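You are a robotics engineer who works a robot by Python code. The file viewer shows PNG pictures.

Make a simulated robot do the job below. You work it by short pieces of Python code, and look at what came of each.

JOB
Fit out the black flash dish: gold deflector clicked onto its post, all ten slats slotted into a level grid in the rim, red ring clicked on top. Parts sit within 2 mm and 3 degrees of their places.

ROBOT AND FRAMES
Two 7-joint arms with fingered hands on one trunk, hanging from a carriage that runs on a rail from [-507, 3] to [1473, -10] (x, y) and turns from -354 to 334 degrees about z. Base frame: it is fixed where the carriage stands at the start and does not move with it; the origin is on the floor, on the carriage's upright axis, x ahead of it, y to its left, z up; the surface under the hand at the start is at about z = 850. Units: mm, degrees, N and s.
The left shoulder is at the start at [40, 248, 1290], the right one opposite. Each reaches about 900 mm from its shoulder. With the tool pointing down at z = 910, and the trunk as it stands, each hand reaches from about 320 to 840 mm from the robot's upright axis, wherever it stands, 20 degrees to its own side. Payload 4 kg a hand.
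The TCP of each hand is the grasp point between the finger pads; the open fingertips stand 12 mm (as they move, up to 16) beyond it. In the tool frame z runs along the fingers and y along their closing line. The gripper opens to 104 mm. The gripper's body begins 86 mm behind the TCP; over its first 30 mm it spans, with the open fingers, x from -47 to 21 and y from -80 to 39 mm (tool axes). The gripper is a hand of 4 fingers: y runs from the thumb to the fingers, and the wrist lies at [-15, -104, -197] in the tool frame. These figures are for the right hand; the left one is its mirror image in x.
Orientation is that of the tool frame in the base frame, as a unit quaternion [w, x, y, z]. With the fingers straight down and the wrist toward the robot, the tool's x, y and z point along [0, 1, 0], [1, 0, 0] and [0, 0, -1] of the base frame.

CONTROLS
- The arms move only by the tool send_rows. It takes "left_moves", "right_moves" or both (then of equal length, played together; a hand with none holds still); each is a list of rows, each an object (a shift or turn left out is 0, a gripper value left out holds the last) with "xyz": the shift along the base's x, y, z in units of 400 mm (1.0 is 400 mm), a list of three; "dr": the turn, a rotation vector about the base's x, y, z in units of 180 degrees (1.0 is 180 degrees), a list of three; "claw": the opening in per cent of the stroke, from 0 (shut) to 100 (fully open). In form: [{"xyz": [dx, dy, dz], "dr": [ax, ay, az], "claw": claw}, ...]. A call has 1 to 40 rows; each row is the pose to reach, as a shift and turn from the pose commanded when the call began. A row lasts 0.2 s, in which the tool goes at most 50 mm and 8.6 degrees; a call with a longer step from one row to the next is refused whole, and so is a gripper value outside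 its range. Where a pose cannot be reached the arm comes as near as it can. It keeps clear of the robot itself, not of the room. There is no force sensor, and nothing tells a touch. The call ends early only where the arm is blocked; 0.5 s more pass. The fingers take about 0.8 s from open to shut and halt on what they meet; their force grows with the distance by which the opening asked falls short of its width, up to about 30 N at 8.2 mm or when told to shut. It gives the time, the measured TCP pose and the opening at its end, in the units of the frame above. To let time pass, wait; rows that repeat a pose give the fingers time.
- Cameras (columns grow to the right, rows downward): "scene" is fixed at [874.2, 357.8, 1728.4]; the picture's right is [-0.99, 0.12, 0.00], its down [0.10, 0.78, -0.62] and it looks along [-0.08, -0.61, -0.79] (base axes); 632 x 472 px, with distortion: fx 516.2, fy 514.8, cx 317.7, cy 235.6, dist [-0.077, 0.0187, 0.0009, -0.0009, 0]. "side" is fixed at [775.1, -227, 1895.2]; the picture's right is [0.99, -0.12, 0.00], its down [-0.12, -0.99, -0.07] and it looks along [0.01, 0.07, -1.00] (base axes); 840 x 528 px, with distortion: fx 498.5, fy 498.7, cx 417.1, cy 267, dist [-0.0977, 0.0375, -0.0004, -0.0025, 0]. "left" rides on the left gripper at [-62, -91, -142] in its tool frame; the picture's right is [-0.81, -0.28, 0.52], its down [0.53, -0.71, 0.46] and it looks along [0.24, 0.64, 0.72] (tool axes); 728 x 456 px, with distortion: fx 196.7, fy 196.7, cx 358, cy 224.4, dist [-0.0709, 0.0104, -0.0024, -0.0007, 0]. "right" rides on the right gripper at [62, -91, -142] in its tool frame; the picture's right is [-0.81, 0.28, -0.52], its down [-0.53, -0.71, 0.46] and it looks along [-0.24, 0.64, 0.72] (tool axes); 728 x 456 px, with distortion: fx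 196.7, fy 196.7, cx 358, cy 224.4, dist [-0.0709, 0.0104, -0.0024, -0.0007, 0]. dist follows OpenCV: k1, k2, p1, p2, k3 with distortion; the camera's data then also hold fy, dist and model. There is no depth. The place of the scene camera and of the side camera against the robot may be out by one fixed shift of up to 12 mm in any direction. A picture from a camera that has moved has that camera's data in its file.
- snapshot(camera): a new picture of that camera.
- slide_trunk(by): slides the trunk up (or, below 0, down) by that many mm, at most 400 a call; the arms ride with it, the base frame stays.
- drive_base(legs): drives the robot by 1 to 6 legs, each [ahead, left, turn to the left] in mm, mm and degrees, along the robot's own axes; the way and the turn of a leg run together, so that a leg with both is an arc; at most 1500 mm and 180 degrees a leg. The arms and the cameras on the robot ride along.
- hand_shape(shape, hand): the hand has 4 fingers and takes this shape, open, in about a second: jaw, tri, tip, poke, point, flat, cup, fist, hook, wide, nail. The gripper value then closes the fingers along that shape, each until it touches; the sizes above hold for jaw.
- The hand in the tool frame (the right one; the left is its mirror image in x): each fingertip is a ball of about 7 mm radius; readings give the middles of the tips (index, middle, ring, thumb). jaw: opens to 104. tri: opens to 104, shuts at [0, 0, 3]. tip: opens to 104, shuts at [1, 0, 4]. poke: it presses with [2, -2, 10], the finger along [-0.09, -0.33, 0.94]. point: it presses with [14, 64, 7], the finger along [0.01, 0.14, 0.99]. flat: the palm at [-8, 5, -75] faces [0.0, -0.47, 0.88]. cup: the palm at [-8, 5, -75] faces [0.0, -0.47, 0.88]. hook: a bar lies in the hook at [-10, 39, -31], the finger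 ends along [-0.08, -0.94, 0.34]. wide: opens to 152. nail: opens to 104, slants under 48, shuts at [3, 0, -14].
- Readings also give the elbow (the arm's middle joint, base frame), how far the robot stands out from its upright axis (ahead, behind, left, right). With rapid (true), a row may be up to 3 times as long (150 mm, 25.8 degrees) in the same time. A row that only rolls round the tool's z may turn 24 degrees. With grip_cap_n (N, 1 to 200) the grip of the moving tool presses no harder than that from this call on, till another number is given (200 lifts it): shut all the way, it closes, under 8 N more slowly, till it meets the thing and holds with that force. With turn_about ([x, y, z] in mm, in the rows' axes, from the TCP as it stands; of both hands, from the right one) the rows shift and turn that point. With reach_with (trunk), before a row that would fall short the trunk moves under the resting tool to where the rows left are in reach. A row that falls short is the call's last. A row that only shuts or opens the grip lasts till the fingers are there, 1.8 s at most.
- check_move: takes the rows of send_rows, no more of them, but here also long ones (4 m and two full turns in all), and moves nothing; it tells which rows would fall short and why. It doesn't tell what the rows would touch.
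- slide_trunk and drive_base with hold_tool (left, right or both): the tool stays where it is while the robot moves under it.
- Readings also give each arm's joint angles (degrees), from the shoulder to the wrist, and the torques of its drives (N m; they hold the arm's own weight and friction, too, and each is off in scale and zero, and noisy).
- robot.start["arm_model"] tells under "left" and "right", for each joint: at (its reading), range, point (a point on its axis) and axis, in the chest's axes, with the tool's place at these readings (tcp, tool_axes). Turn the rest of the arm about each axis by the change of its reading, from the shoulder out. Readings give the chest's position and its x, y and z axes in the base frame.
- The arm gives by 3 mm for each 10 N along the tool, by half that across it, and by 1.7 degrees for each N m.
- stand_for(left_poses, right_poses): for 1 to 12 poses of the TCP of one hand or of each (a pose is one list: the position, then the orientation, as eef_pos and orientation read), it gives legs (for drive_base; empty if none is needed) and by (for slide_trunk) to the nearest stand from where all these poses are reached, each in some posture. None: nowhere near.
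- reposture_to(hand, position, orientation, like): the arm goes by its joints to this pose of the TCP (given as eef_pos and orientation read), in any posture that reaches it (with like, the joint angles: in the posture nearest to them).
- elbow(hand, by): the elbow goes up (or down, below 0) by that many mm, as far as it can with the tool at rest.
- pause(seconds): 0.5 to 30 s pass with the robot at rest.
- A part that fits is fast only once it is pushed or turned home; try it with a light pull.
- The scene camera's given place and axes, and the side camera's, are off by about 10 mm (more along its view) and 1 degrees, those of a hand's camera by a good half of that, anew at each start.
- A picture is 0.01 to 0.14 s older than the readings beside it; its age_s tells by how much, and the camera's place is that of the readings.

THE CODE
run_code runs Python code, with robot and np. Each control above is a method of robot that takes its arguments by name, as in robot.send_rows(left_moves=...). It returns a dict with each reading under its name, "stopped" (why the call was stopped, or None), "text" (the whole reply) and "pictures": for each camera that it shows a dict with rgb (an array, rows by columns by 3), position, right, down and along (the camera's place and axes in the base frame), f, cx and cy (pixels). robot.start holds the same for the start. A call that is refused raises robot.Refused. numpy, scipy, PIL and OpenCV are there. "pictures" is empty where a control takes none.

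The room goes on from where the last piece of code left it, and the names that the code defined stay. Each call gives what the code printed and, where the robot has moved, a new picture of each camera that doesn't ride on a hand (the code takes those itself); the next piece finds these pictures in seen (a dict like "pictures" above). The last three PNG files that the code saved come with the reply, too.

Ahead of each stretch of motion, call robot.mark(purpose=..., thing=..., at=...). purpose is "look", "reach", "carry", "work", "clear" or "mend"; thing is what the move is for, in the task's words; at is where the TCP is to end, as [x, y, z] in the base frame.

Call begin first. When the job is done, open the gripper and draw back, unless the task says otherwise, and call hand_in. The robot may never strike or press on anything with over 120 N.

Request:
begin()

```text
The code runs in /workdir/runs/start0.
clock: 0.0
left_eef_pos: [609.7, 138.6, 1169.1]
left_orientation: [0.001, 0.707, 0.708, 0.0]
left_grip_width: 103.8
left_shape: jaw
left_fingertips: [[-6.2, 57.7, 3.0], [11.2, 58.2, 3.9], [27.8, 60.2, 0.3], [0.1, -59.2, 1.7]]
left_joint angles: [49.4, 6.3, -19.6, 100.4, 10.6, -109.8, 21.7]
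left_joint torques: [18.08, -1.32, 3.01, 4.92, -0.21, 0.77, 0.18]
left_elbow: [302.6, 275.0, 1102.3]
right_eef_pos: [496.4, -333.1, 1180.8]
right_orientation: [0.0, 0.708, 0.707, 0.0]
right_grip_width: 103.6
right_shape: jaw
right_fingertips: [[5.6, 57.8, 3.4], [-10.7, 58.3, 4.4], [-28.1, 59.8, 0.3], [0.9, -59.3, 1.8]]
right_joint angles: [-5.5, 135.8, 2.3, 123.3, 98.6, -33.1, 48.2]
right_joint torques: [10.89, 11.46, 6.29, -4.64, -0.28, 0.71, 0.03]
right_elbow: [95.9, -473.8, 1520.4]
trunk travel left (down, up): [-492.0, 271.0]
robot x, y, heading: [-1.2, 0.2, -0.4]
stands out: [685.0, 94.0, 336.0, 555.0]
chest position: [0.4, 0.8, 1289.4]
chest axes: [[1.0, 0.0, 0.0], [0.0, 1.0, 0.0], [0.0, 0.0, 1.0]]
at 0 s; pictures: scene, side
```

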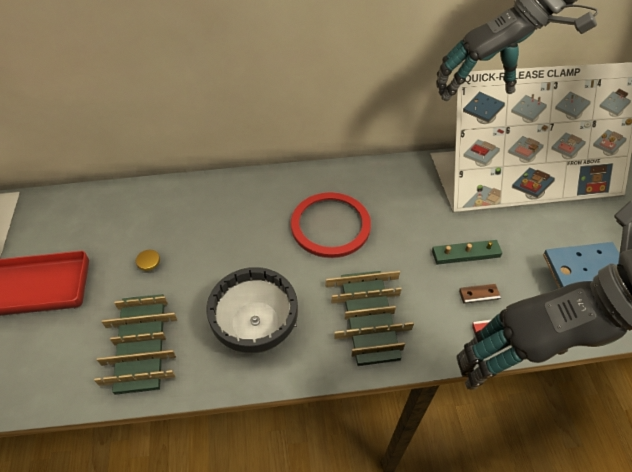

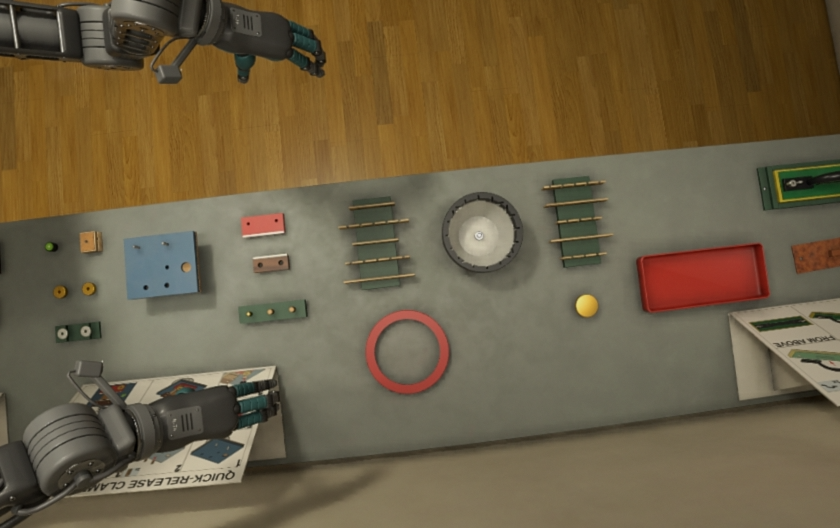

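```python
import numpy as np, cv2, json
from PIL import Image
s=robot.start
print([k for k in s.keys()])
for c,p in s['pictures'].items():
    print(c,{k:(v if k!='rgb' else v.shape) for k,v in p.items()})
print(s['arm_model'])
def crop(rgb,x0,y0,x1,y1,k,name):
    im=Image.fromarray(rgb[y0:y1,x0:x1]).resize(((x1-x0)*k,(y1-y0)*k),Image.BICUBIC); im.save(name)
crop(s['pictures']['scene']['rgb'],80,180,430,410,4,'a.png')
crop(s['pictures']['side']['rgb'],320,160,640,410,4,'b.png')
```

```text
['stopped', 'text', 'clock', 'left_eef_pos', 'left_orientation', 'left_grip_width', 'left_shape', 'left_fingertips', 'left_joint angles', 'left_joint torques', 'left_elbow', 'right_eef_pos', 'right_orientation', 'right_grip_width', 'right_shape', 'right_fingertips', 'right_joint angles', 'right_joint torques', 'right_elbow', 'trunk travel left (down, up)', 'robot x, y, heading', 'stands out', 'chest position', 'chest axes', 'pictures', 'arm_model']
scene {'position': array([ 874.2,  357.8, 1728.4]), 'right': array([-0.9925,  0.1221,  0.    ]), 'down': array([ 0.0961,  0.7815, -0.6164]), 'along': array([-0.0753, -0.6118, -0.7874]), 'f': 516.2, 'cx': 317.7, 'cy': 235.6, 'fy': 514.8, 'dist': array([-0.077 ,  0.0187,  0.0009, -0.0009,  0.    ]), 'model': 'radial', 'age_s': 0.08, 'rgb': (472, 632, 3)}
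right {'position': array([ 405.2, -270.6, 1323.2]), 'right': array([ 0.2734, -0.8109,  0.5174]), 'down': array([-0.7132, -0.5319, -0.4566]), 'along': array([ 0.6454, -0.2441, -0.7237]), 'f': 196.7, 'cx': 358.0, 'cy': 224.4, 'fy': 196.7, 'dist': array([-0.0709,  0.0104, -0.0024, -0.0007,  0.    ]), 'model': 'radial', 'age_s': 0.044, 'rgb': (456, 728, 3)}
left {'position': array([ 516.9,   75.5, 1310.6]), 'right': array([-0.2757, -0.8105, -0.5169]), 'down': array([-0.7131,  0.533 , -0.4553]), 'along': array([ 0.6445,  0.243 , -0.7249]), 'f': 196.7, 'cx': 358.0, 'cy': 224.4, 'fy': 196.7, 'dist': array([-0.0709,  0.0104, -0.0024, -0.0007,  0.    ]), 'model': 'radial', 'age_s': 0.044, 'rgb': (456, 728, 3)}
side {'position': array([ 775.1, -227. , 1895.2]), 'right': array([ 0.9932, -0.1162,  0.    ]), 'down': array([-0.1159, -0.9907, -0.0717]), 'along': array([ 0.0083,  0.0713, -0.9974]), 'f': 498.5, 'cx': 417.1, 'cy': 267.0, 'fy': 498.7, 'dist': array([-0.0977,  0.0375, -0.0004, -0.0025,  0.    ]), 'model': 'radial', 'age_s': 0.045, 'rgb': (528, 840, 3)}
{'left': {'at': [49.44, 6.31, -19.57, 100.4, 10.62, -109.84, 21.68], 'range': [[-66.0, 170.0], [-23.0, 147.0], [-147.0, 147.0], [2.0, 144.0], [-164.0, 164.0], [-115.0, 115.0], [-172.0, 172.0]], 'point': [[40.0, 176.5, 0.0], [40.0, 248.3, 0.0], [113.5, 259.0, -62.9], [304.7, 273.7, -188.4], [386.7, 236.1, -114.4], [504.7, 153.1, 76.1], [537.8, 153.1, 32.2]], 'axis': [[0.0, -1.0, 0.0], [0.6502, 0.0, 0.7597], [-0.7551, -0.1099, 0.6463], [-0.1392, -0.9365, -0.3218], [-0.4938, 0.3473, -0.7972], [-0.2949, -0.9293, -0.2222], [-0.6018, 0.0, 0.7986]], 'slides': [False, False, False, False, False, False, False], 'tcp': [609.2, 138.1, -121.1], 'tool_axes': [[-0.0001, 1.0, -0.0001], [1.0, 0.0001, 0.0], [0.0, -0.0001, -1.0]]}, 'right': {'at':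 [-5.51, 135.81, 2.29, 123.35, 98.6, -33.1, 48.15], 'range': [[-66.0, 170.0], [-23.0, 147.0], [-147.0, 147.0], [2.0, 144.0], [-164.0, 164.0], [-115.0, 115.0], [-172.0, 172.0]], 'point': [[40.0, -176.5, 0.0], [40.0, -248.3, 0.0], [46.7, -316.1, 69.5], [93.0, -473.6, 229.5], [201.1, -445.2, 196.1], [391.2, -347.9, 88.7], [424.3, -347.9, 44.8]], 'axis': [[0.0, -1.0, 0.0], [-0.9954, 0.0, 0.0961], [0.0689, -0.6971, 0.7137], [0.0272, 0.7164, 0.6971], [0.7952, 0.4071, -0.4494], [0.5949, -0.6673, 0.4481], [0.602, 0.0004, -0.7985]], 'slides': [False, False, False, False, False, False, False], 'tcp': [495.7, -332.8, -108.5], 'tool_axes': [[-0.0001, 1.0, 0.0005], [1.0, 0.0001, 0.0002], [0.0002, 0.0005, -1.0]]}}
at 0 s; pictures: a.png, b.png
```

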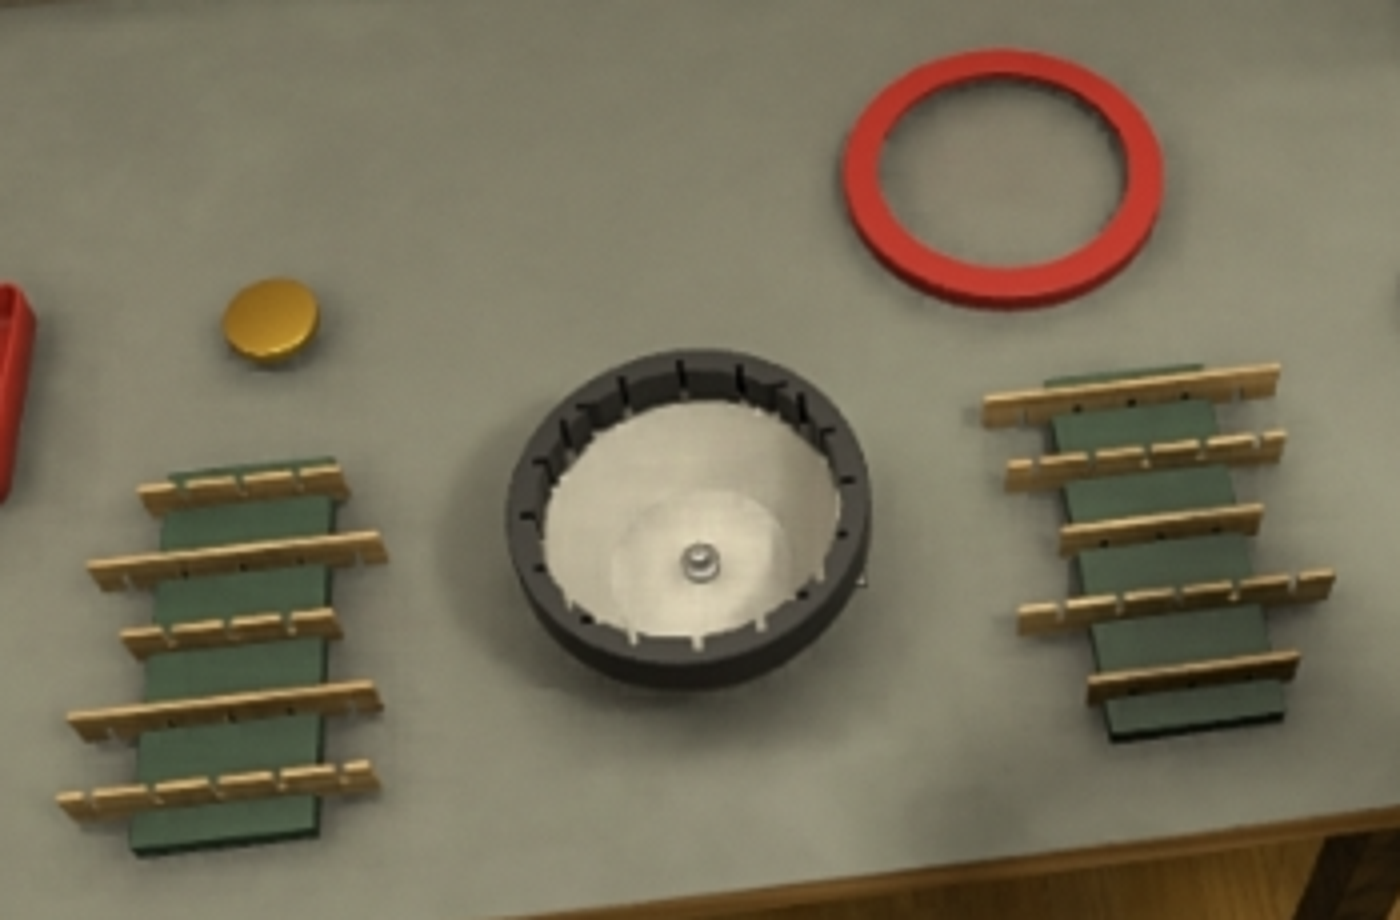

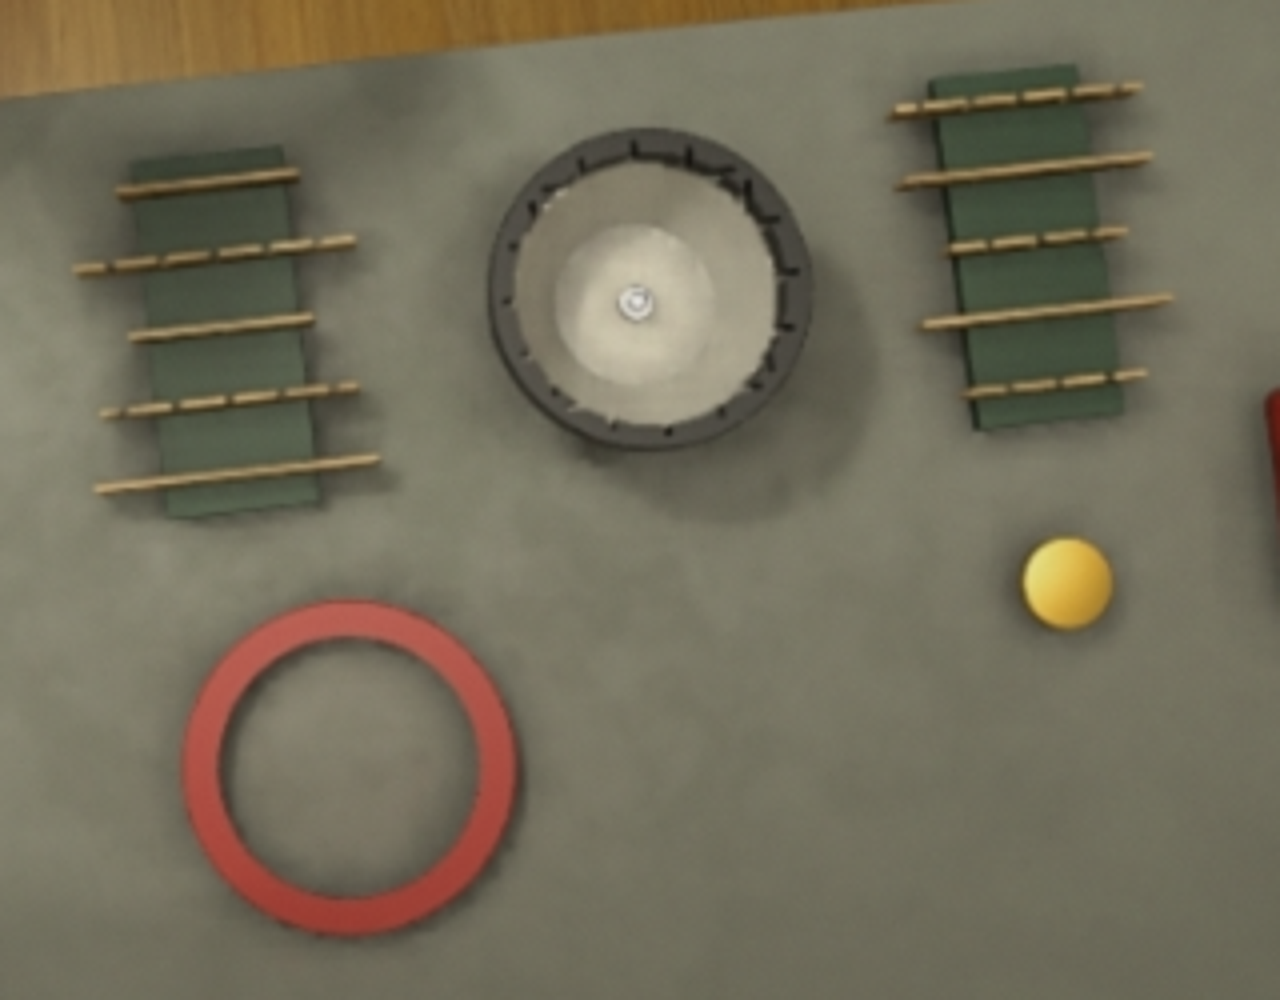

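```python
from scipy.spatial.transform import Rotation as Rot
from scipy.optimize import least_squares
def K(p): return np.array([[p['f'],0,p['cx']],[0,p.get('fy',p['f']),p['cy']],[0,0,1.]])
def Rc(p):
    M=np.array([p['right'],p['down'],p['along']],float)
    u,_,v=np.linalg.svd(M); return u@v
def ray(p,uv):
    uv=np.array(uv,float).reshape(-1,1,2)
    n=cv2.undistortPointsIter(uv,K(p),np.array(p['dist'],float),None,None,(cv2.TERM_CRITERIA_COUNT|cv2.TERM_CRITERIA_EPS,100,1e-10)).reshape(-1,2)
    d=np.c_[n,np.ones(len(n))]@Rc(p)
    return d/np.linalg.norm(d,axis=1)[:,None]
def onz(p,uv,z):
    d=ray(p,uv); o=np.array(p['position'],float)
    return (o+d*((z-o[2])/d[:,2])[:,None]).squeeze()
def proj(p,P):
    P=np.array(P,float).reshape(-1,3)
    c=(P-np.array(p['position']))@Rc(p).T
    x=c[:,0]/c[:,2]; y=c[:,1]/c[:,2]; r2=x*x+y*y
    k1,k2,p1,p2,k3=p['dist']
    f=1+k1*r2+k2*r2*r2+k3*r2**3
    xd=x*f+2*p1*x*y+p2*(r2+2*x*x); yd=y*f+p1*(r2+2*y*y)+2*p2*x*y
    return np.c_[p['f']*xd+p['cx'],p.get('fy',p['f'])*yd+p['cy']].squeeze()
def tri(obs):
    A=np.zeros((3,3));b=np.zeros(3);L=[]
    for p,uv in obs:
        d=ray(p,uv)[0];o=np.array(p['position'],float);M=np.eye(3)-np.outer(d,d);A+=M;b+=M@o;L.append((M,o))
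    X=np.linalg.solve(A,b)
    return X,[round(float(np.linalg.norm(M@(X-o))),1) for M,o in L]
np.set_printoptions(precision=2,suppress=True,linewidth=160)
sc=s['pictures']['scene'];sd=s['pictures']['side']
A=lambda x,y:(80+(x+.5)/4-.5,180+(y+.5)/4-.5)
B=lambda x,y:(320+(x+.5)/4-.5,160+(y+.5)/4-.5)
pairs={'post':(A(701,557),B(637,300)),'defl':(A(271,318),B(1068,583)),'ring':(A(1003,172),B(350,767)),'rim':(A(689,505),B(650,288)),
'L1a':(A(57,797),B(1142,88)),'L1b':(A(368,764),B(893,110)),
'L2a':(A(68,718),B(1152,157)),'L2b':(A(376,685),B(897,182)),
'L3a':(A(122,635),B(1127,232)),'L3b':(A(332,611),B(948,248)),
'L4a':(A(88,567),B(1172,298)),'L4b':(A(381,535),B(922,325)),
'L5a':(A(139,488),B(1146,373)),'L5b':(A(340,467),B(965,394)),
'R1a':(A(1089,680),B(299,174)),'R1b':(A(1299,655),B(118,191)),
'R2a':(A(1019,610),B(356,240)),'R2b':(A(1334,572),B(74,270)),
'R3a':(A(1061,528),B(314,319)),'R3b':(A(1262,508),B(129,337)),
'R4a':(A(1007,464),B(359,386)),'R4b':(A(1285,434),B(101,414)),
'R5a':(A(984,399),B(379,459)),'R5b':(A(1279,368),B(96,489)),
'rackLc':(A(131,848),B(1076,66)),'rackRc':(A(1283,712),B(133,160))}
T0={}
for k,(a,b) in pairs.items():
    T0[k],e=tri([(sc,a),(sd,b)]);print(k,T0[k],e)
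for k in ['L1','L2','L3','L4','L5','R1','R2','R3','R4','R5']:
    d=T0[k+'a']-T0[k+'b'];print(k,(T0[k+'a']+T0[k+'b'])/2,np.linalg.norm(d[:2]),np.degrees(np.arctan2(d[1],d[0])))
print('edge',onz(sd,[B(0,98),B(950,0)],850))
Image.fromarray(s['pictures']['left']['rgb']).resize((1456,912),Image.BICUBIC).save('a.png')
Image.fromarray(s['pictures']['right']['rgb']).resize((1456,912),Image.BICUBIC).save('b.png')
```

```text
post [ 922.95 -106.39  901.94] [8.5, 8.5]
defl [1129.6  -273.81  888.71] [10.8, 10.8]
ring [ 753.8  -322.31  891.66] [9.8, 9.8]
rim [ 923.62 -106.9   947.58] [8.5, 8.5]
L1a [1201.35  -24.48  896.76] [9.4, 9.4]
L1b [1067.93  -23.39  900.54] [9.6, 9.6]
L2a [1201.23  -61.03  896.64] [9.5, 9.5]
L2b [1065.65  -60.48  899.49] [10.2, 10.2]
L3a [1181.65  -98.64  897.65] [9.5, 9.5]
L3b [1086.18  -97.47  902.44] [10.2, 10.2]
L4a [1200.77 -135.13  897.83] [10.1, 10.1]
L4b [1067.   -134.96  901.12] [9.5, 9.5]
L5a [1180.   -172.2   902.16] [10.4, 10.4]
L5b [1085.49 -172.35  902.95] [11.3, 11.3]
R1a [760.14 -24.2  905.  ] [7.3, 7.3]
R1b [668.41 -23.   908.36] [6.6, 6.6]
R2a [785.16 -60.96 905.8 ] [7.7, 7.7]
R2b [643.24 -60.51 909.33] [7.4, 7.4]
R3a [760.21 -98.53 907.95] [8.1, 8.1]
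R3b [667.6  -97.14 908.82] [8.0, 8.0]
R4a [ 779.28 -134.5   908.76] [8.8, 8.8]
R4b [ 649.43 -133.86  910.78] [7.5, 7.5]
R5a [ 785.02 -171.66  908.33] [8.8, 8.8]
R5b [ 643.6  -170.62  910.96] [8.1, 8.1]
rackLc [1174.03   -5.73  879.44] [8.7, 8.7]
rackRc [676.58  -4.64 891.83] [7.4, 7.4]
L1 [1134.64  -23.94  898.65] 133.4182465799983 -0.4693207861978638
L2 [1133.44  -60.76  898.06] 135.57631706661292 -0.2311581632480673
L3 [1133.92  -98.06  900.05] 95.4711061680203 -0.7010398560354719
L4 [1133.88 -135.05  899.47] 133.7691119834444 -0.06925417860707349
L5 [1132.74 -172.27  902.56] 94.51352836724026 0.09157138678764291
R1 [714.27 -23.6  906.68] 91.74078778134445 -0.7527782543368949
R2 [714.2  -60.74 907.57] 141.92894605602166 -0.18087720943373567
R3 [713.9  -97.83 908.39] 92.61981494723352 -0.857899905660967
R4 [ 714.36 -134.18  909.77] 129.85045002639387 -0.28343002054850513
R5 [ 714.31 -171.14  909.64] 141.4178402630907 -0.4209177059944628
edge [[ 597.56   48.29  850.  ]
 [1112.2    43.67  850.  ]]
at 0 s; pictures: a.png, b.png
```

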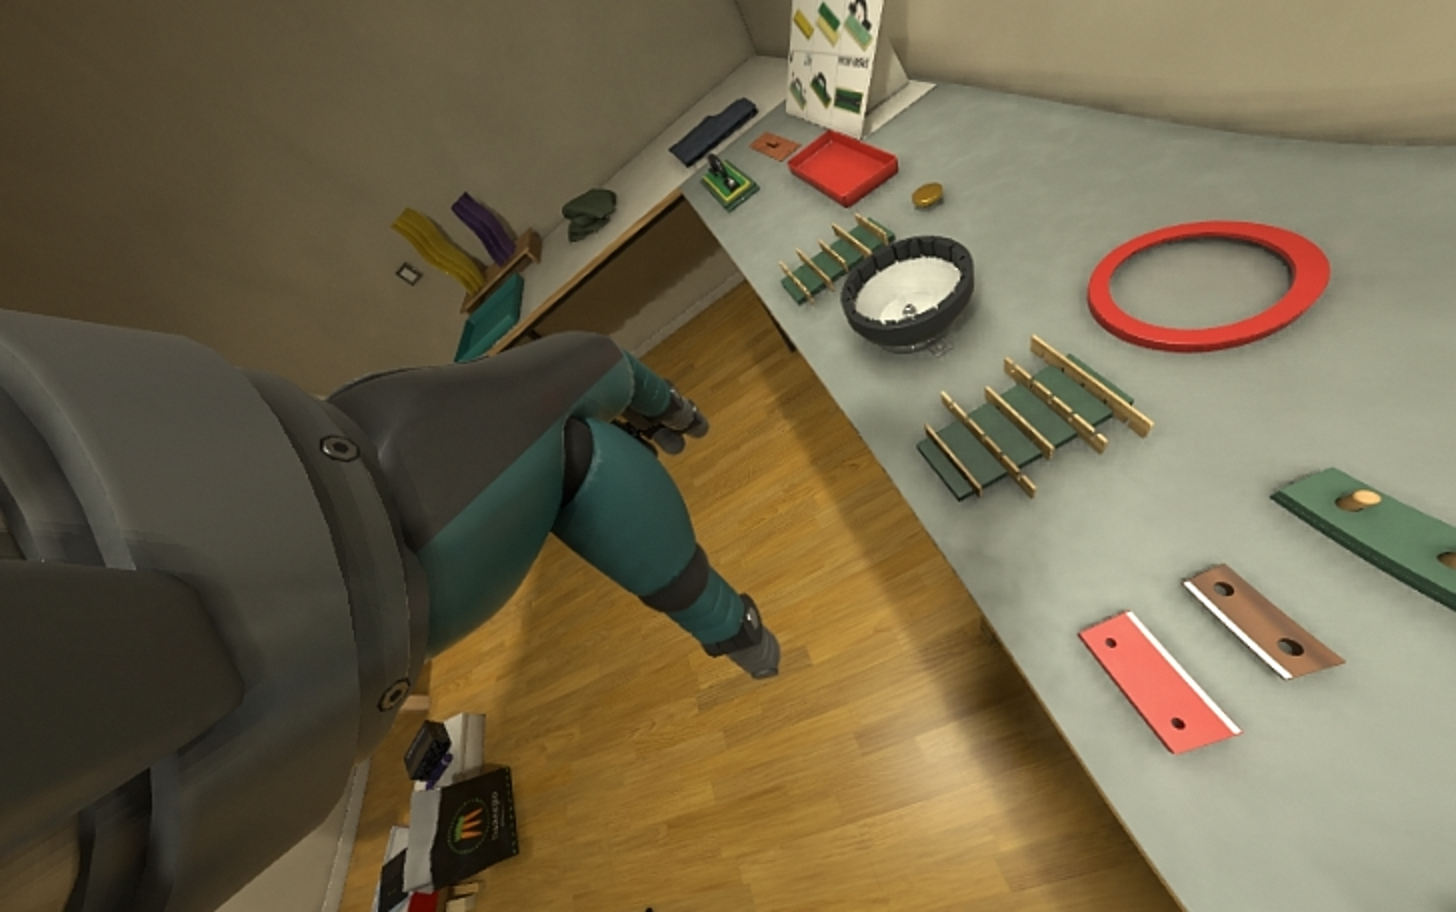

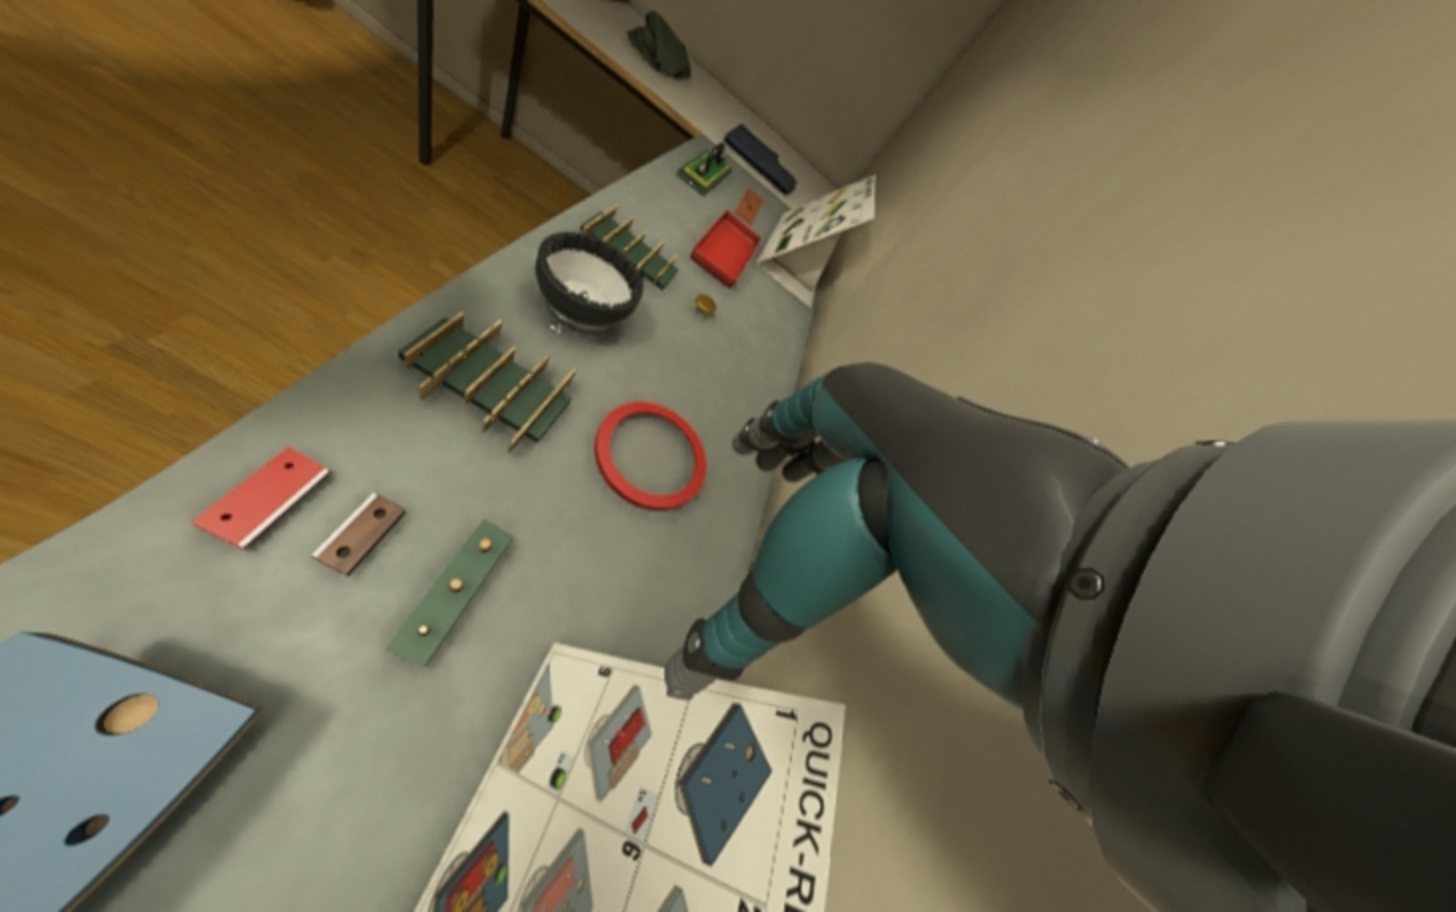

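```python
def crop(rgb,x0,y0,x1,y1,k,name=None,gamma=1.0):
    x0,y0,x1,y1=[int(v) for v in (x0,y0,x1,y1)]
    a=rgb[y0:y1,x0:x1].astype(np.float32)/255
    a=cv2.resize(a,None,fx=k,fy=k,interpolation=cv2.INTER_CUBIC).clip(0,1)**gamma
    a=(a*255).astype(np.uint8)
    if name: Image.fromarray(a).save(name)
    return a
crop(sc['rgb'],195,255,310,365,10,'a.png',0.6)
crop(sd['rgb'],432,182,532,282,10,'b.png',0.6)
crop(s['pictures']['left']['rgb'],380,90,590,260,6,'c.png',0.7)
```

```text
at 0 s; pictures: a.png, b.png, c.png
```

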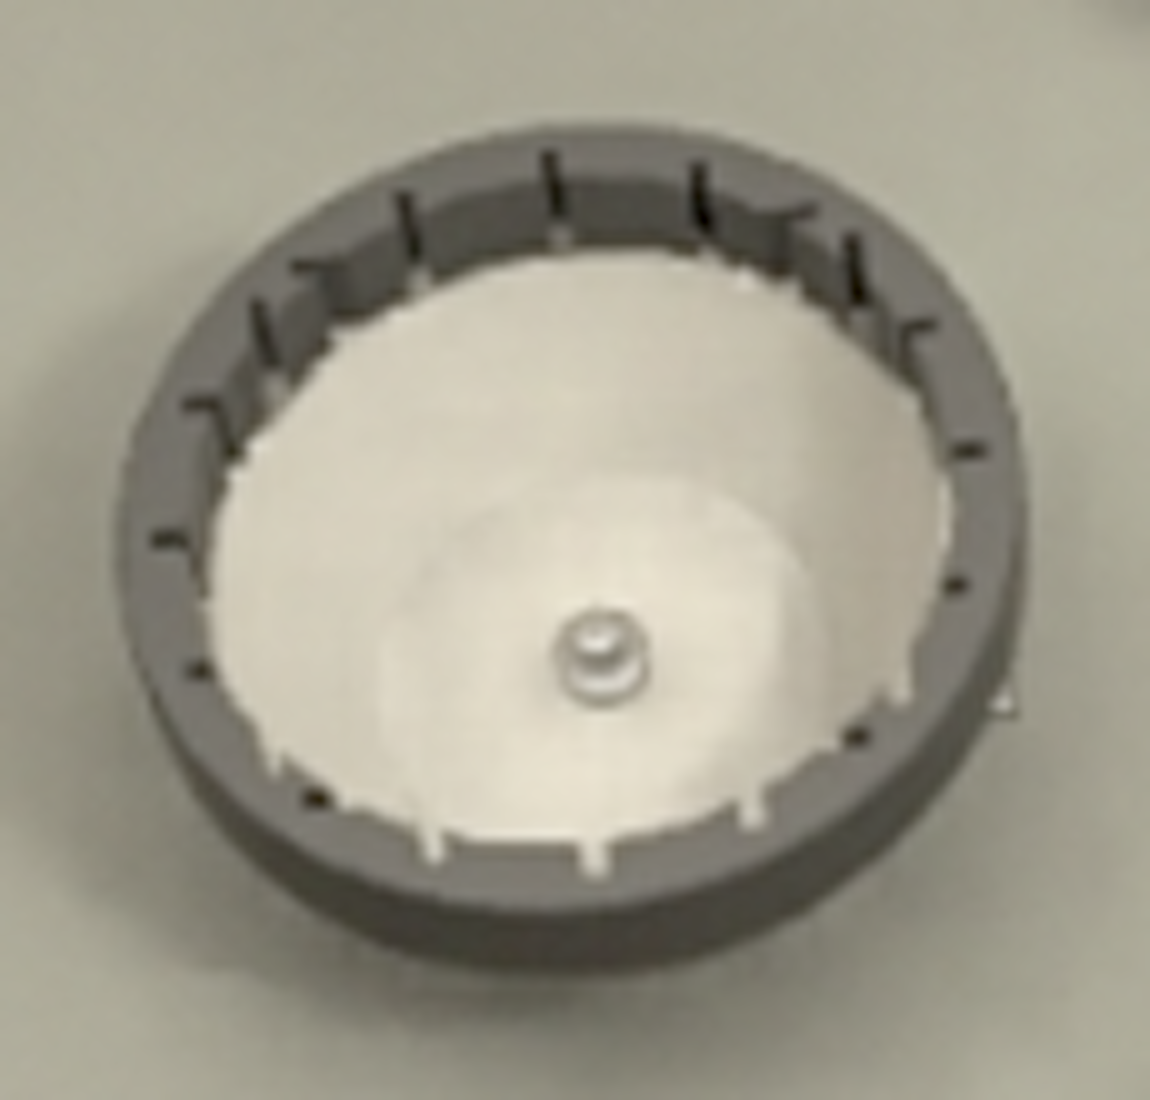

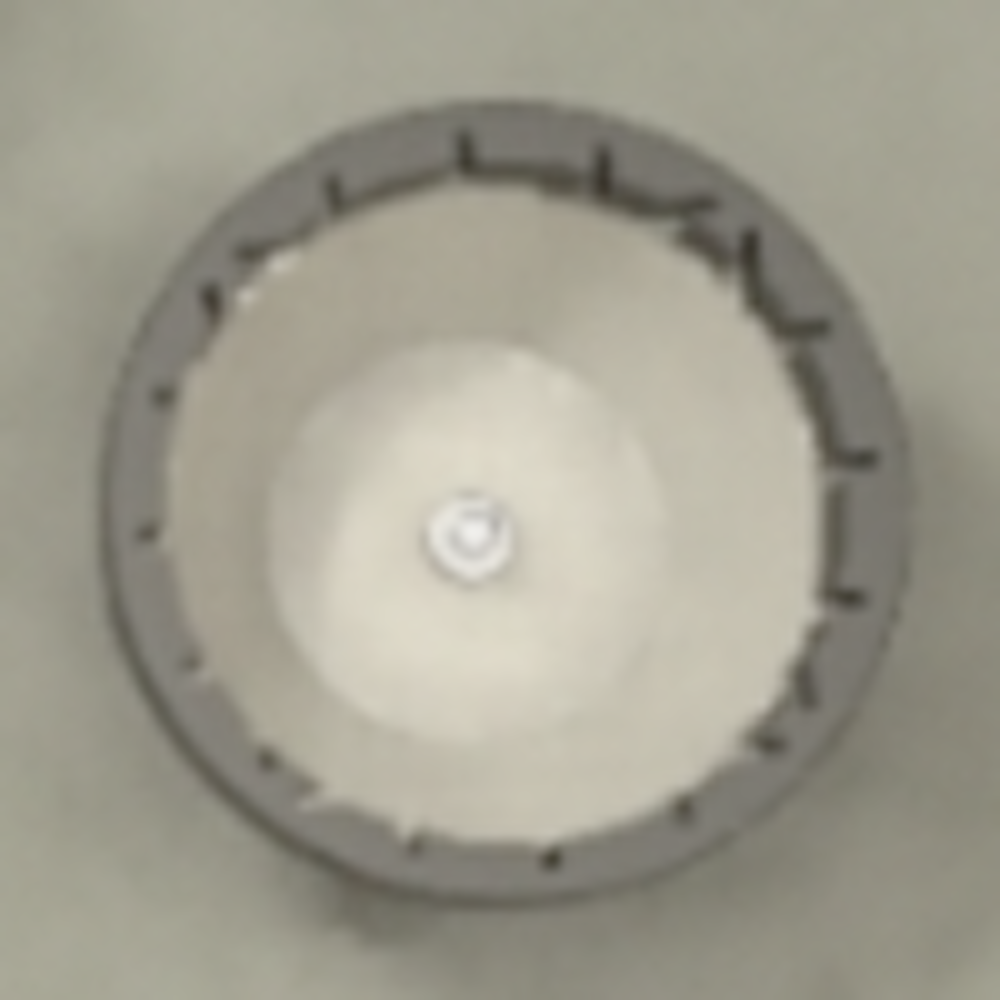

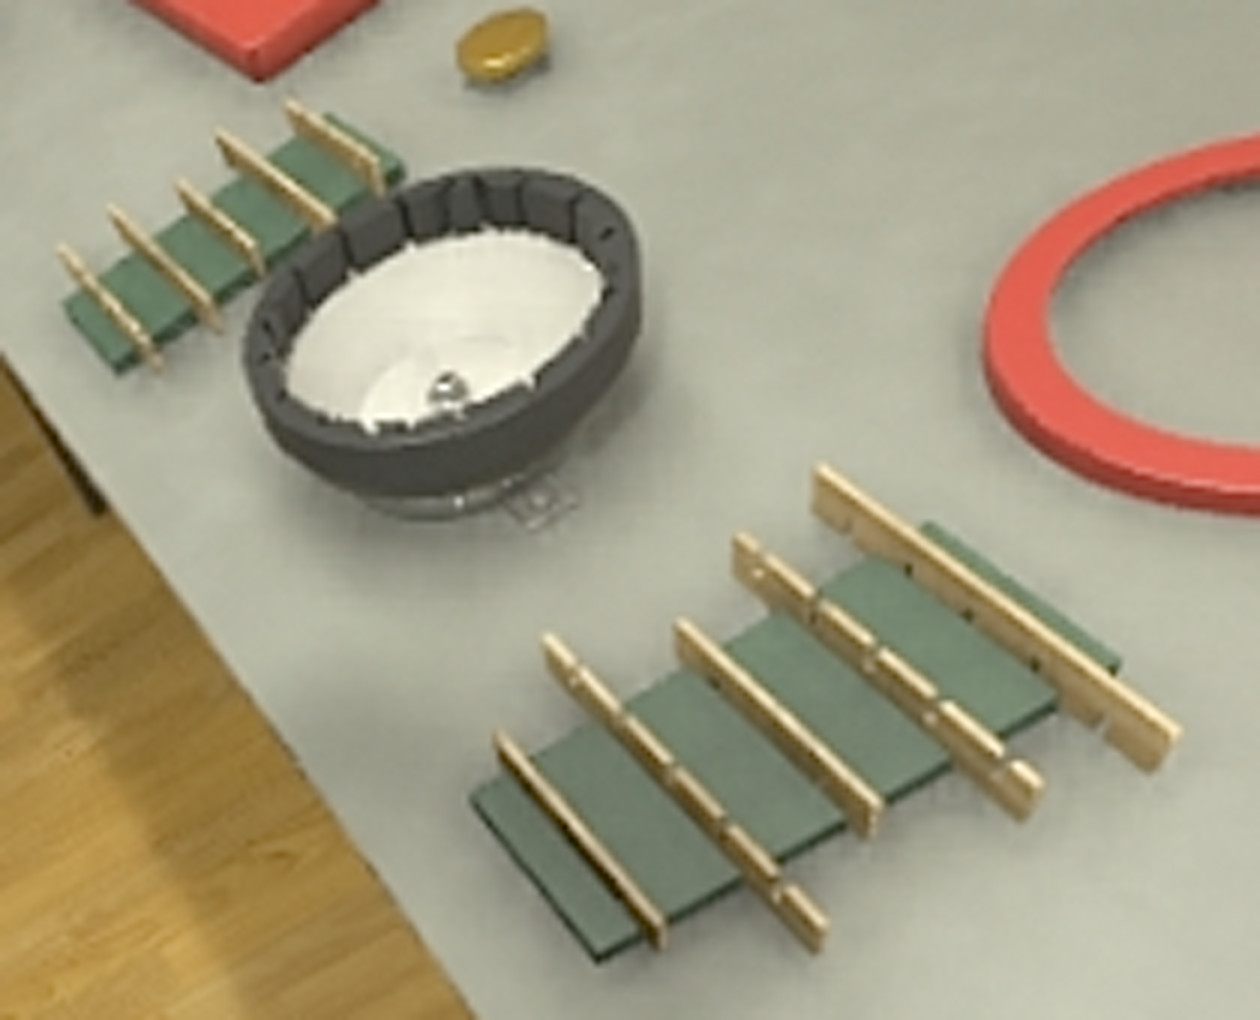

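```python
R0=np.array([[0,1,0],[1,0,0],[0,0,-1.]]).T
def Rz(a): return Rot.from_euler('z',a,degrees=True).as_matrix()
def Ryaw(a): return Rz(a)@R0
def q_of(R):
    q=Rot.from_matrix(R).as_quat(); return [float(q[3]),float(q[0]),float(q[1]),float(q[2])]
def R_of(q): return Rot.from_quat([q[1],q[2],q[3],q[0]]).as_matrix()
AM=s['arm_model']
def fk(h,q):
    m=AM[h];T=np.eye(4);pts=[]
    for i in range(7):
        a=np.array(m['axis'][i]);a=a/np.linalg.norm(a);p=np.array(m['point'][i])
        pts.append(T[:3,:3]@p+T[:3,3])
        R=Rot.from_rotvec(a*np.radians(q[i]-m['at'][i])).as_matrix()
        Ti=np.eye(4);Ti[:3,:3]=R;Ti[:3,3]=p-R@p;T=T@Ti
    return T[:3,:3]@np.array(m['tcp'])+T[:3,3],T[:3,:3]@np.array(m['tool_axes']).T,np.array(pts)
def ik(h,P,R,q0):
    rg=np.array(AM[h]['range']);mid=rg.mean(1);hw=(rg[:,1]-rg[:,0])/2
    def f(q):
        p,r,_=fk(h,q)
        return np.r_[p-P,Rot.from_matrix(r@R.T).as_rotvec()*300,((q-mid)/hw)**3*1.0]
    r=least_squares(f,np.clip(q0,rg[:,0]+1,rg[:,1]-1),bounds=(rg[:,0],rg[:,1]))
    return r.x,np.linalg.norm(r.fun[:6]),np.min(np.minimum(r.x-rg[:,0],rg[:,1]-r.x))
tg={'defl':([1130,-274,875],[-45,-90,0]),'dish':([923,-107,935],[0,-90]),'dishx+':([977,-107,935],[0]),'dishx-':([869,-107,935],[0]),'L1':([1134,-24,880],[-90]),'L5':([1134,-172,880],[-90]),'R1':([714,-24,880],[-90]),'R5':([714,-172,880],[-90]),'ring':([754,-250,865],[-90])}
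for x0,zc in [(500,1290),(560,1290),(600,1290),(560,1200),(560,1380)]:
    print('stand',x0,zc)
    for k,(P,ys) in tg.items():
        for y in ys:
            q,e,mg=ik('left',np.array(P)-[x0,0,zc],Ryaw(y),[40,30,-20,80,0,-60,0])
            print('  ',k,y,q.round(0),round(e,1),round(mg), 'elbow',(fk('left',q)[2][3]+[x0,0,zc]).round(0))
poses=[list(map(float,P))+q_of(Ryaw(ys[0] if k!='defl' else -90)) for k,(P,ys) in tg.items()]+[[923.,-107,935]+q_of(Ryaw(-90))]
r=robot.stand_for(left_poses=poses);print(r['text'])
```

```text
stand 500 1290
   defl -45 [ 67. -23. -90.  27.  64. -35.  12.] 42.1 0 elbow [ 803.   93. 1176.]
   defl -90 [ 69. -23. -90.  19. 109. -45. -63.] 76.0 0 elbow [ 807.   93. 1187.]
   defl 0 [ 65. -23. -90.  36.  30. -57.  76.] 65.1 0 elbow [ 799.   93. 1168.]
   dish 0 [ 71.   7. -99. 104.  33. -91. 101.] 0.0 24 elbow [ 847.  256. 1181.]
   dish -90 [ 56.  19. -77.  97.  71. -59. -20.] 0.0 42 elbow [ 808.  325. 1121.]
   dishx+ 0 [ 69.   7. -94.  95.  31. -86.  93.] 0.0 29 elbow [ 843.  258. 1170.]
   dishx- 0 [  13.   -4.  -61.  110.  -23. -101.   53.] 0.0 14 elbow [629. 196. 981.]
   L1 -90 [ 63.   1. -65.  32.  91. -65. -72.] 0.0 24 elbow [ 836.  223. 1156.]
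   L5 -90 [ 68. -21. -66.  10.  91. -56. -73.] 32.8 2 elbow [ 815.  104. 1191.]
   R1 -90 [ 25.  38. -75. 132.  40. -63.  -9.] 0.0 12 elbow [ 663.  426. 1046.]
   R5 -90 [ 35.  11. -85. 113.  35. -65.   3.] 0.0 31 elbow [ 730.  282. 1027.]
   ring -90 [ 40.  -2. -86.  93.  40. -60.   0.] 0.0 21 elbow [ 751.  206. 1045.]
stand 560 1290
   defl -45 [ 65. -23. -90.  33.  56. -40.  21.] 9.3 0 elbow [ 859.   93. 1168.]
   defl -90 [ 67. -23. -90.  23. 104. -46. -57.] 39.1 0 elbow [ 865.   93. 1180.]
   defl 0 [ 62. -23. -90.  43.  27. -64.  80.] 40.2 0 elbow [ 854.   93. 1157.]
   dish 0 [  11.   -5.  -60.  111.  -25. -101.   52.] 0.0 14 elbow [678. 193. 978.]
   dish -90 [ 53.  22. -79. 108.  63. -60. -11.] 0.0 36 elbow [ 855.  340. 1109.]
   dishx+ 0 [  72.    7. -100.  104.   33.  -91.  102.] 0.0 24 elbow [ 908.  255. 1183.]
   dishx- 0 [ -3.  -8. -61. 116. -39. -98.  46.] 0.0 15 elbow [598. 175. 973.]
   L1 -90 [ 57.  14. -67.  62.  86. -62. -56.] 0.0 37 elbow [ 875.  298. 1123.]
   L5 -90 [ 64. -13. -75.  31.  91. -56. -60.] 0.0 10 elbow [ 882.  147. 1162.]
   R1 -90 [ 15.  38. -76. 138.  28. -66.  -7.] 0.0 6 elbow [ 679.  426. 1029.]
   R5 -90 [ 27.  10. -87. 118.  25. -70.   6.] 0.0 26 elbow [ 747.  276. 1001.]
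   ring -90 [ 33.  -2. -87.  99.  31. -64.   4.] 0.0 21 elbow [ 776.  205. 1019.]
stand 600 1290
   defl -45 [ 60. -19. -85.  45.  43. -46.  28.] 0.0 4 elbow [ 898.  112. 1146.]
   defl -90 [ 66. -23. -90.  27. 101. -47. -52.] 16.2 0 elbow [ 902.   93. 1175.]
   defl 0 [ 60. -23. -90.  48.  24. -69.  83.] 26.9 0 elbow [ 889.   93. 1147.]
   dish 0 [  0.  -8. -61. 115. -36. -99.  47.] 0.0 15 elbow [657. 178. 972.]
   dish -90 [ 51.  23. -80. 114.  58. -61.  -5.] 0.0 30 elbow [ 887.  345. 1100.]
   dishx+ 0 [  74.    5. -103.  109.   35.  -94.  109.] 0.0 21 elbow [ 951.  247. 1192.]
   dishx- 0 [-12.  -9. -64. 119. -47. -96.  45.] 0.0 14 elbow [587. 171. 978.]
   L1 -90 [ 53.  19. -68.  74.  82. -61. -49.] 0.0 42 elbow [ 900.  328. 1111.]
   L5 -90 [ 61.  -4. -77.  51.  84. -54. -46.] 0.0 19 elbow [ 924.  197. 1138.]
   R1 -90 [  7.  38. -77. 141.  20. -67.  -7.] 0.0 3 elbow [ 682.  425. 1020.]
   R5 -90 [ 18.  10. -87. 120.  17. -74.   4.] 0.0 24 elbow [743. 272. 982.]
   ring -90 [ 26.  -3. -88. 102.  24. -68.   5.] 0.0 20 elbow [ 784.  202. 1001.]
stand 560 1200
   defl -45 [ 72. -20. -85.  42.  57. -50.  23.] 0.0 3 elbow [ 881.  108. 1112.]
   defl -90 [ 76. -23. -90.  26. 108. -52. -51.] 21.7 0 elbow [ 879.   93. 1133.]
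   defl 0 [ 73. -23. -90.  47.  37. -71.  79.] 27.2 0 elbow [ 874.   93. 1116.]
   dish 0 [  98.    2. -106.  116.   57.  -89.  119.] 0.0 25 elbow [ 923.  228. 1239.]
   dish -90 [ 68.  23. -80. 113.  74. -62.  -3.] 0.0 31 elbow [ 891.  344. 1089.]
   dishx+ 0 [  94.    5. -104.  109.   54.  -87.  109.] 0.0 28 elbow [ 925.  246. 1217.]
   dishx- 0 [ 102.   -3. -107.  122.   61.  -91.  128.] 0.0 20 elbow [ 917.  201. 1256.]
   L1 -90 [ 65.  18. -69.  71.  90. -66. -47.] 0.0 41 elbow [ 891.  321. 1073.]
   L5 -90 [ 71.  -6. -76.  47.  91. -61. -47.] 0.0 17 elbow [ 904.  186. 1102.]
   R1 -90 [  77.   29. -111.  144.   42.  -52.   36.] 21.2 0 elbow [ 887.  382. 1125.]
   R5 -90 [ 53.   6. -94. 126.  39. -72.  27.] 0.0 18 elbow [ 860.  252. 1004.]
   ring -90 [ 52.  -5. -91. 107.  42. -68.  19.] 0.0 18 elbow [ 852.  192. 1001.]
stand 560 1380
   defl -45 [ 56. -23. -90.  28.  49. -30.  20.] 36.2 0 elbow [ 837.   93. 1219.]
   defl -90 [ 59. -23. -90.  20. 103. -39. -64.] 66.0 0 elbow [ 846.   93. 1233.]
   defl 0 [ 53. -23. -90.  36.  18. -55.  82.] 62.5 0 elbow [ 830.   93. 1209.]
   dish 0 [ 12.   1. -65. 102. -22. -90.  63.] 0.0 24 elbow [ 680.  225. 1065.]
   dish -90 [ 41.  19. -75.  98.  56. -57. -21.] 0.0 42 elbow [ 811.  327. 1145.]
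   dishx+ 0 [ 31.   5. -74.  95.  -5. -89.  74.] 0.0 26 elbow [ 774.  246. 1104.]
   dishx- 0 [ -1.  -1. -63. 107. -34. -89.  58.] 0.0 22 elbow [ 608.  215. 1056.]
   L1 -90 [ 51.   6. -66.  44.  86. -57. -70.] 0.0 29 elbow [ 863.  255. 1187.]
   L5 -90 [ 58. -22. -67.  10.  89. -50. -77.] 19.8 1 elbow [ 854.  101. 1238.]
   R1 -90 [  4.  37. -71. 125.  26. -55. -19.] 0.0 19 elbow [ 629.  418. 1103.]
   R5 -90 [ 12.  11. -81. 106.  19. -60.  -9.] 0.0 34 elbow [ 674.  281. 1064.]
   ring -90 [ 22.  -2. -84.  87.  26. -55.  -7.] 0.0 21 elbow [ 723.  204. 1081.]
legs: [[906.4, -6.0, 0.0]]
by: 100.0
at 0 s; pictures: scene, side
```

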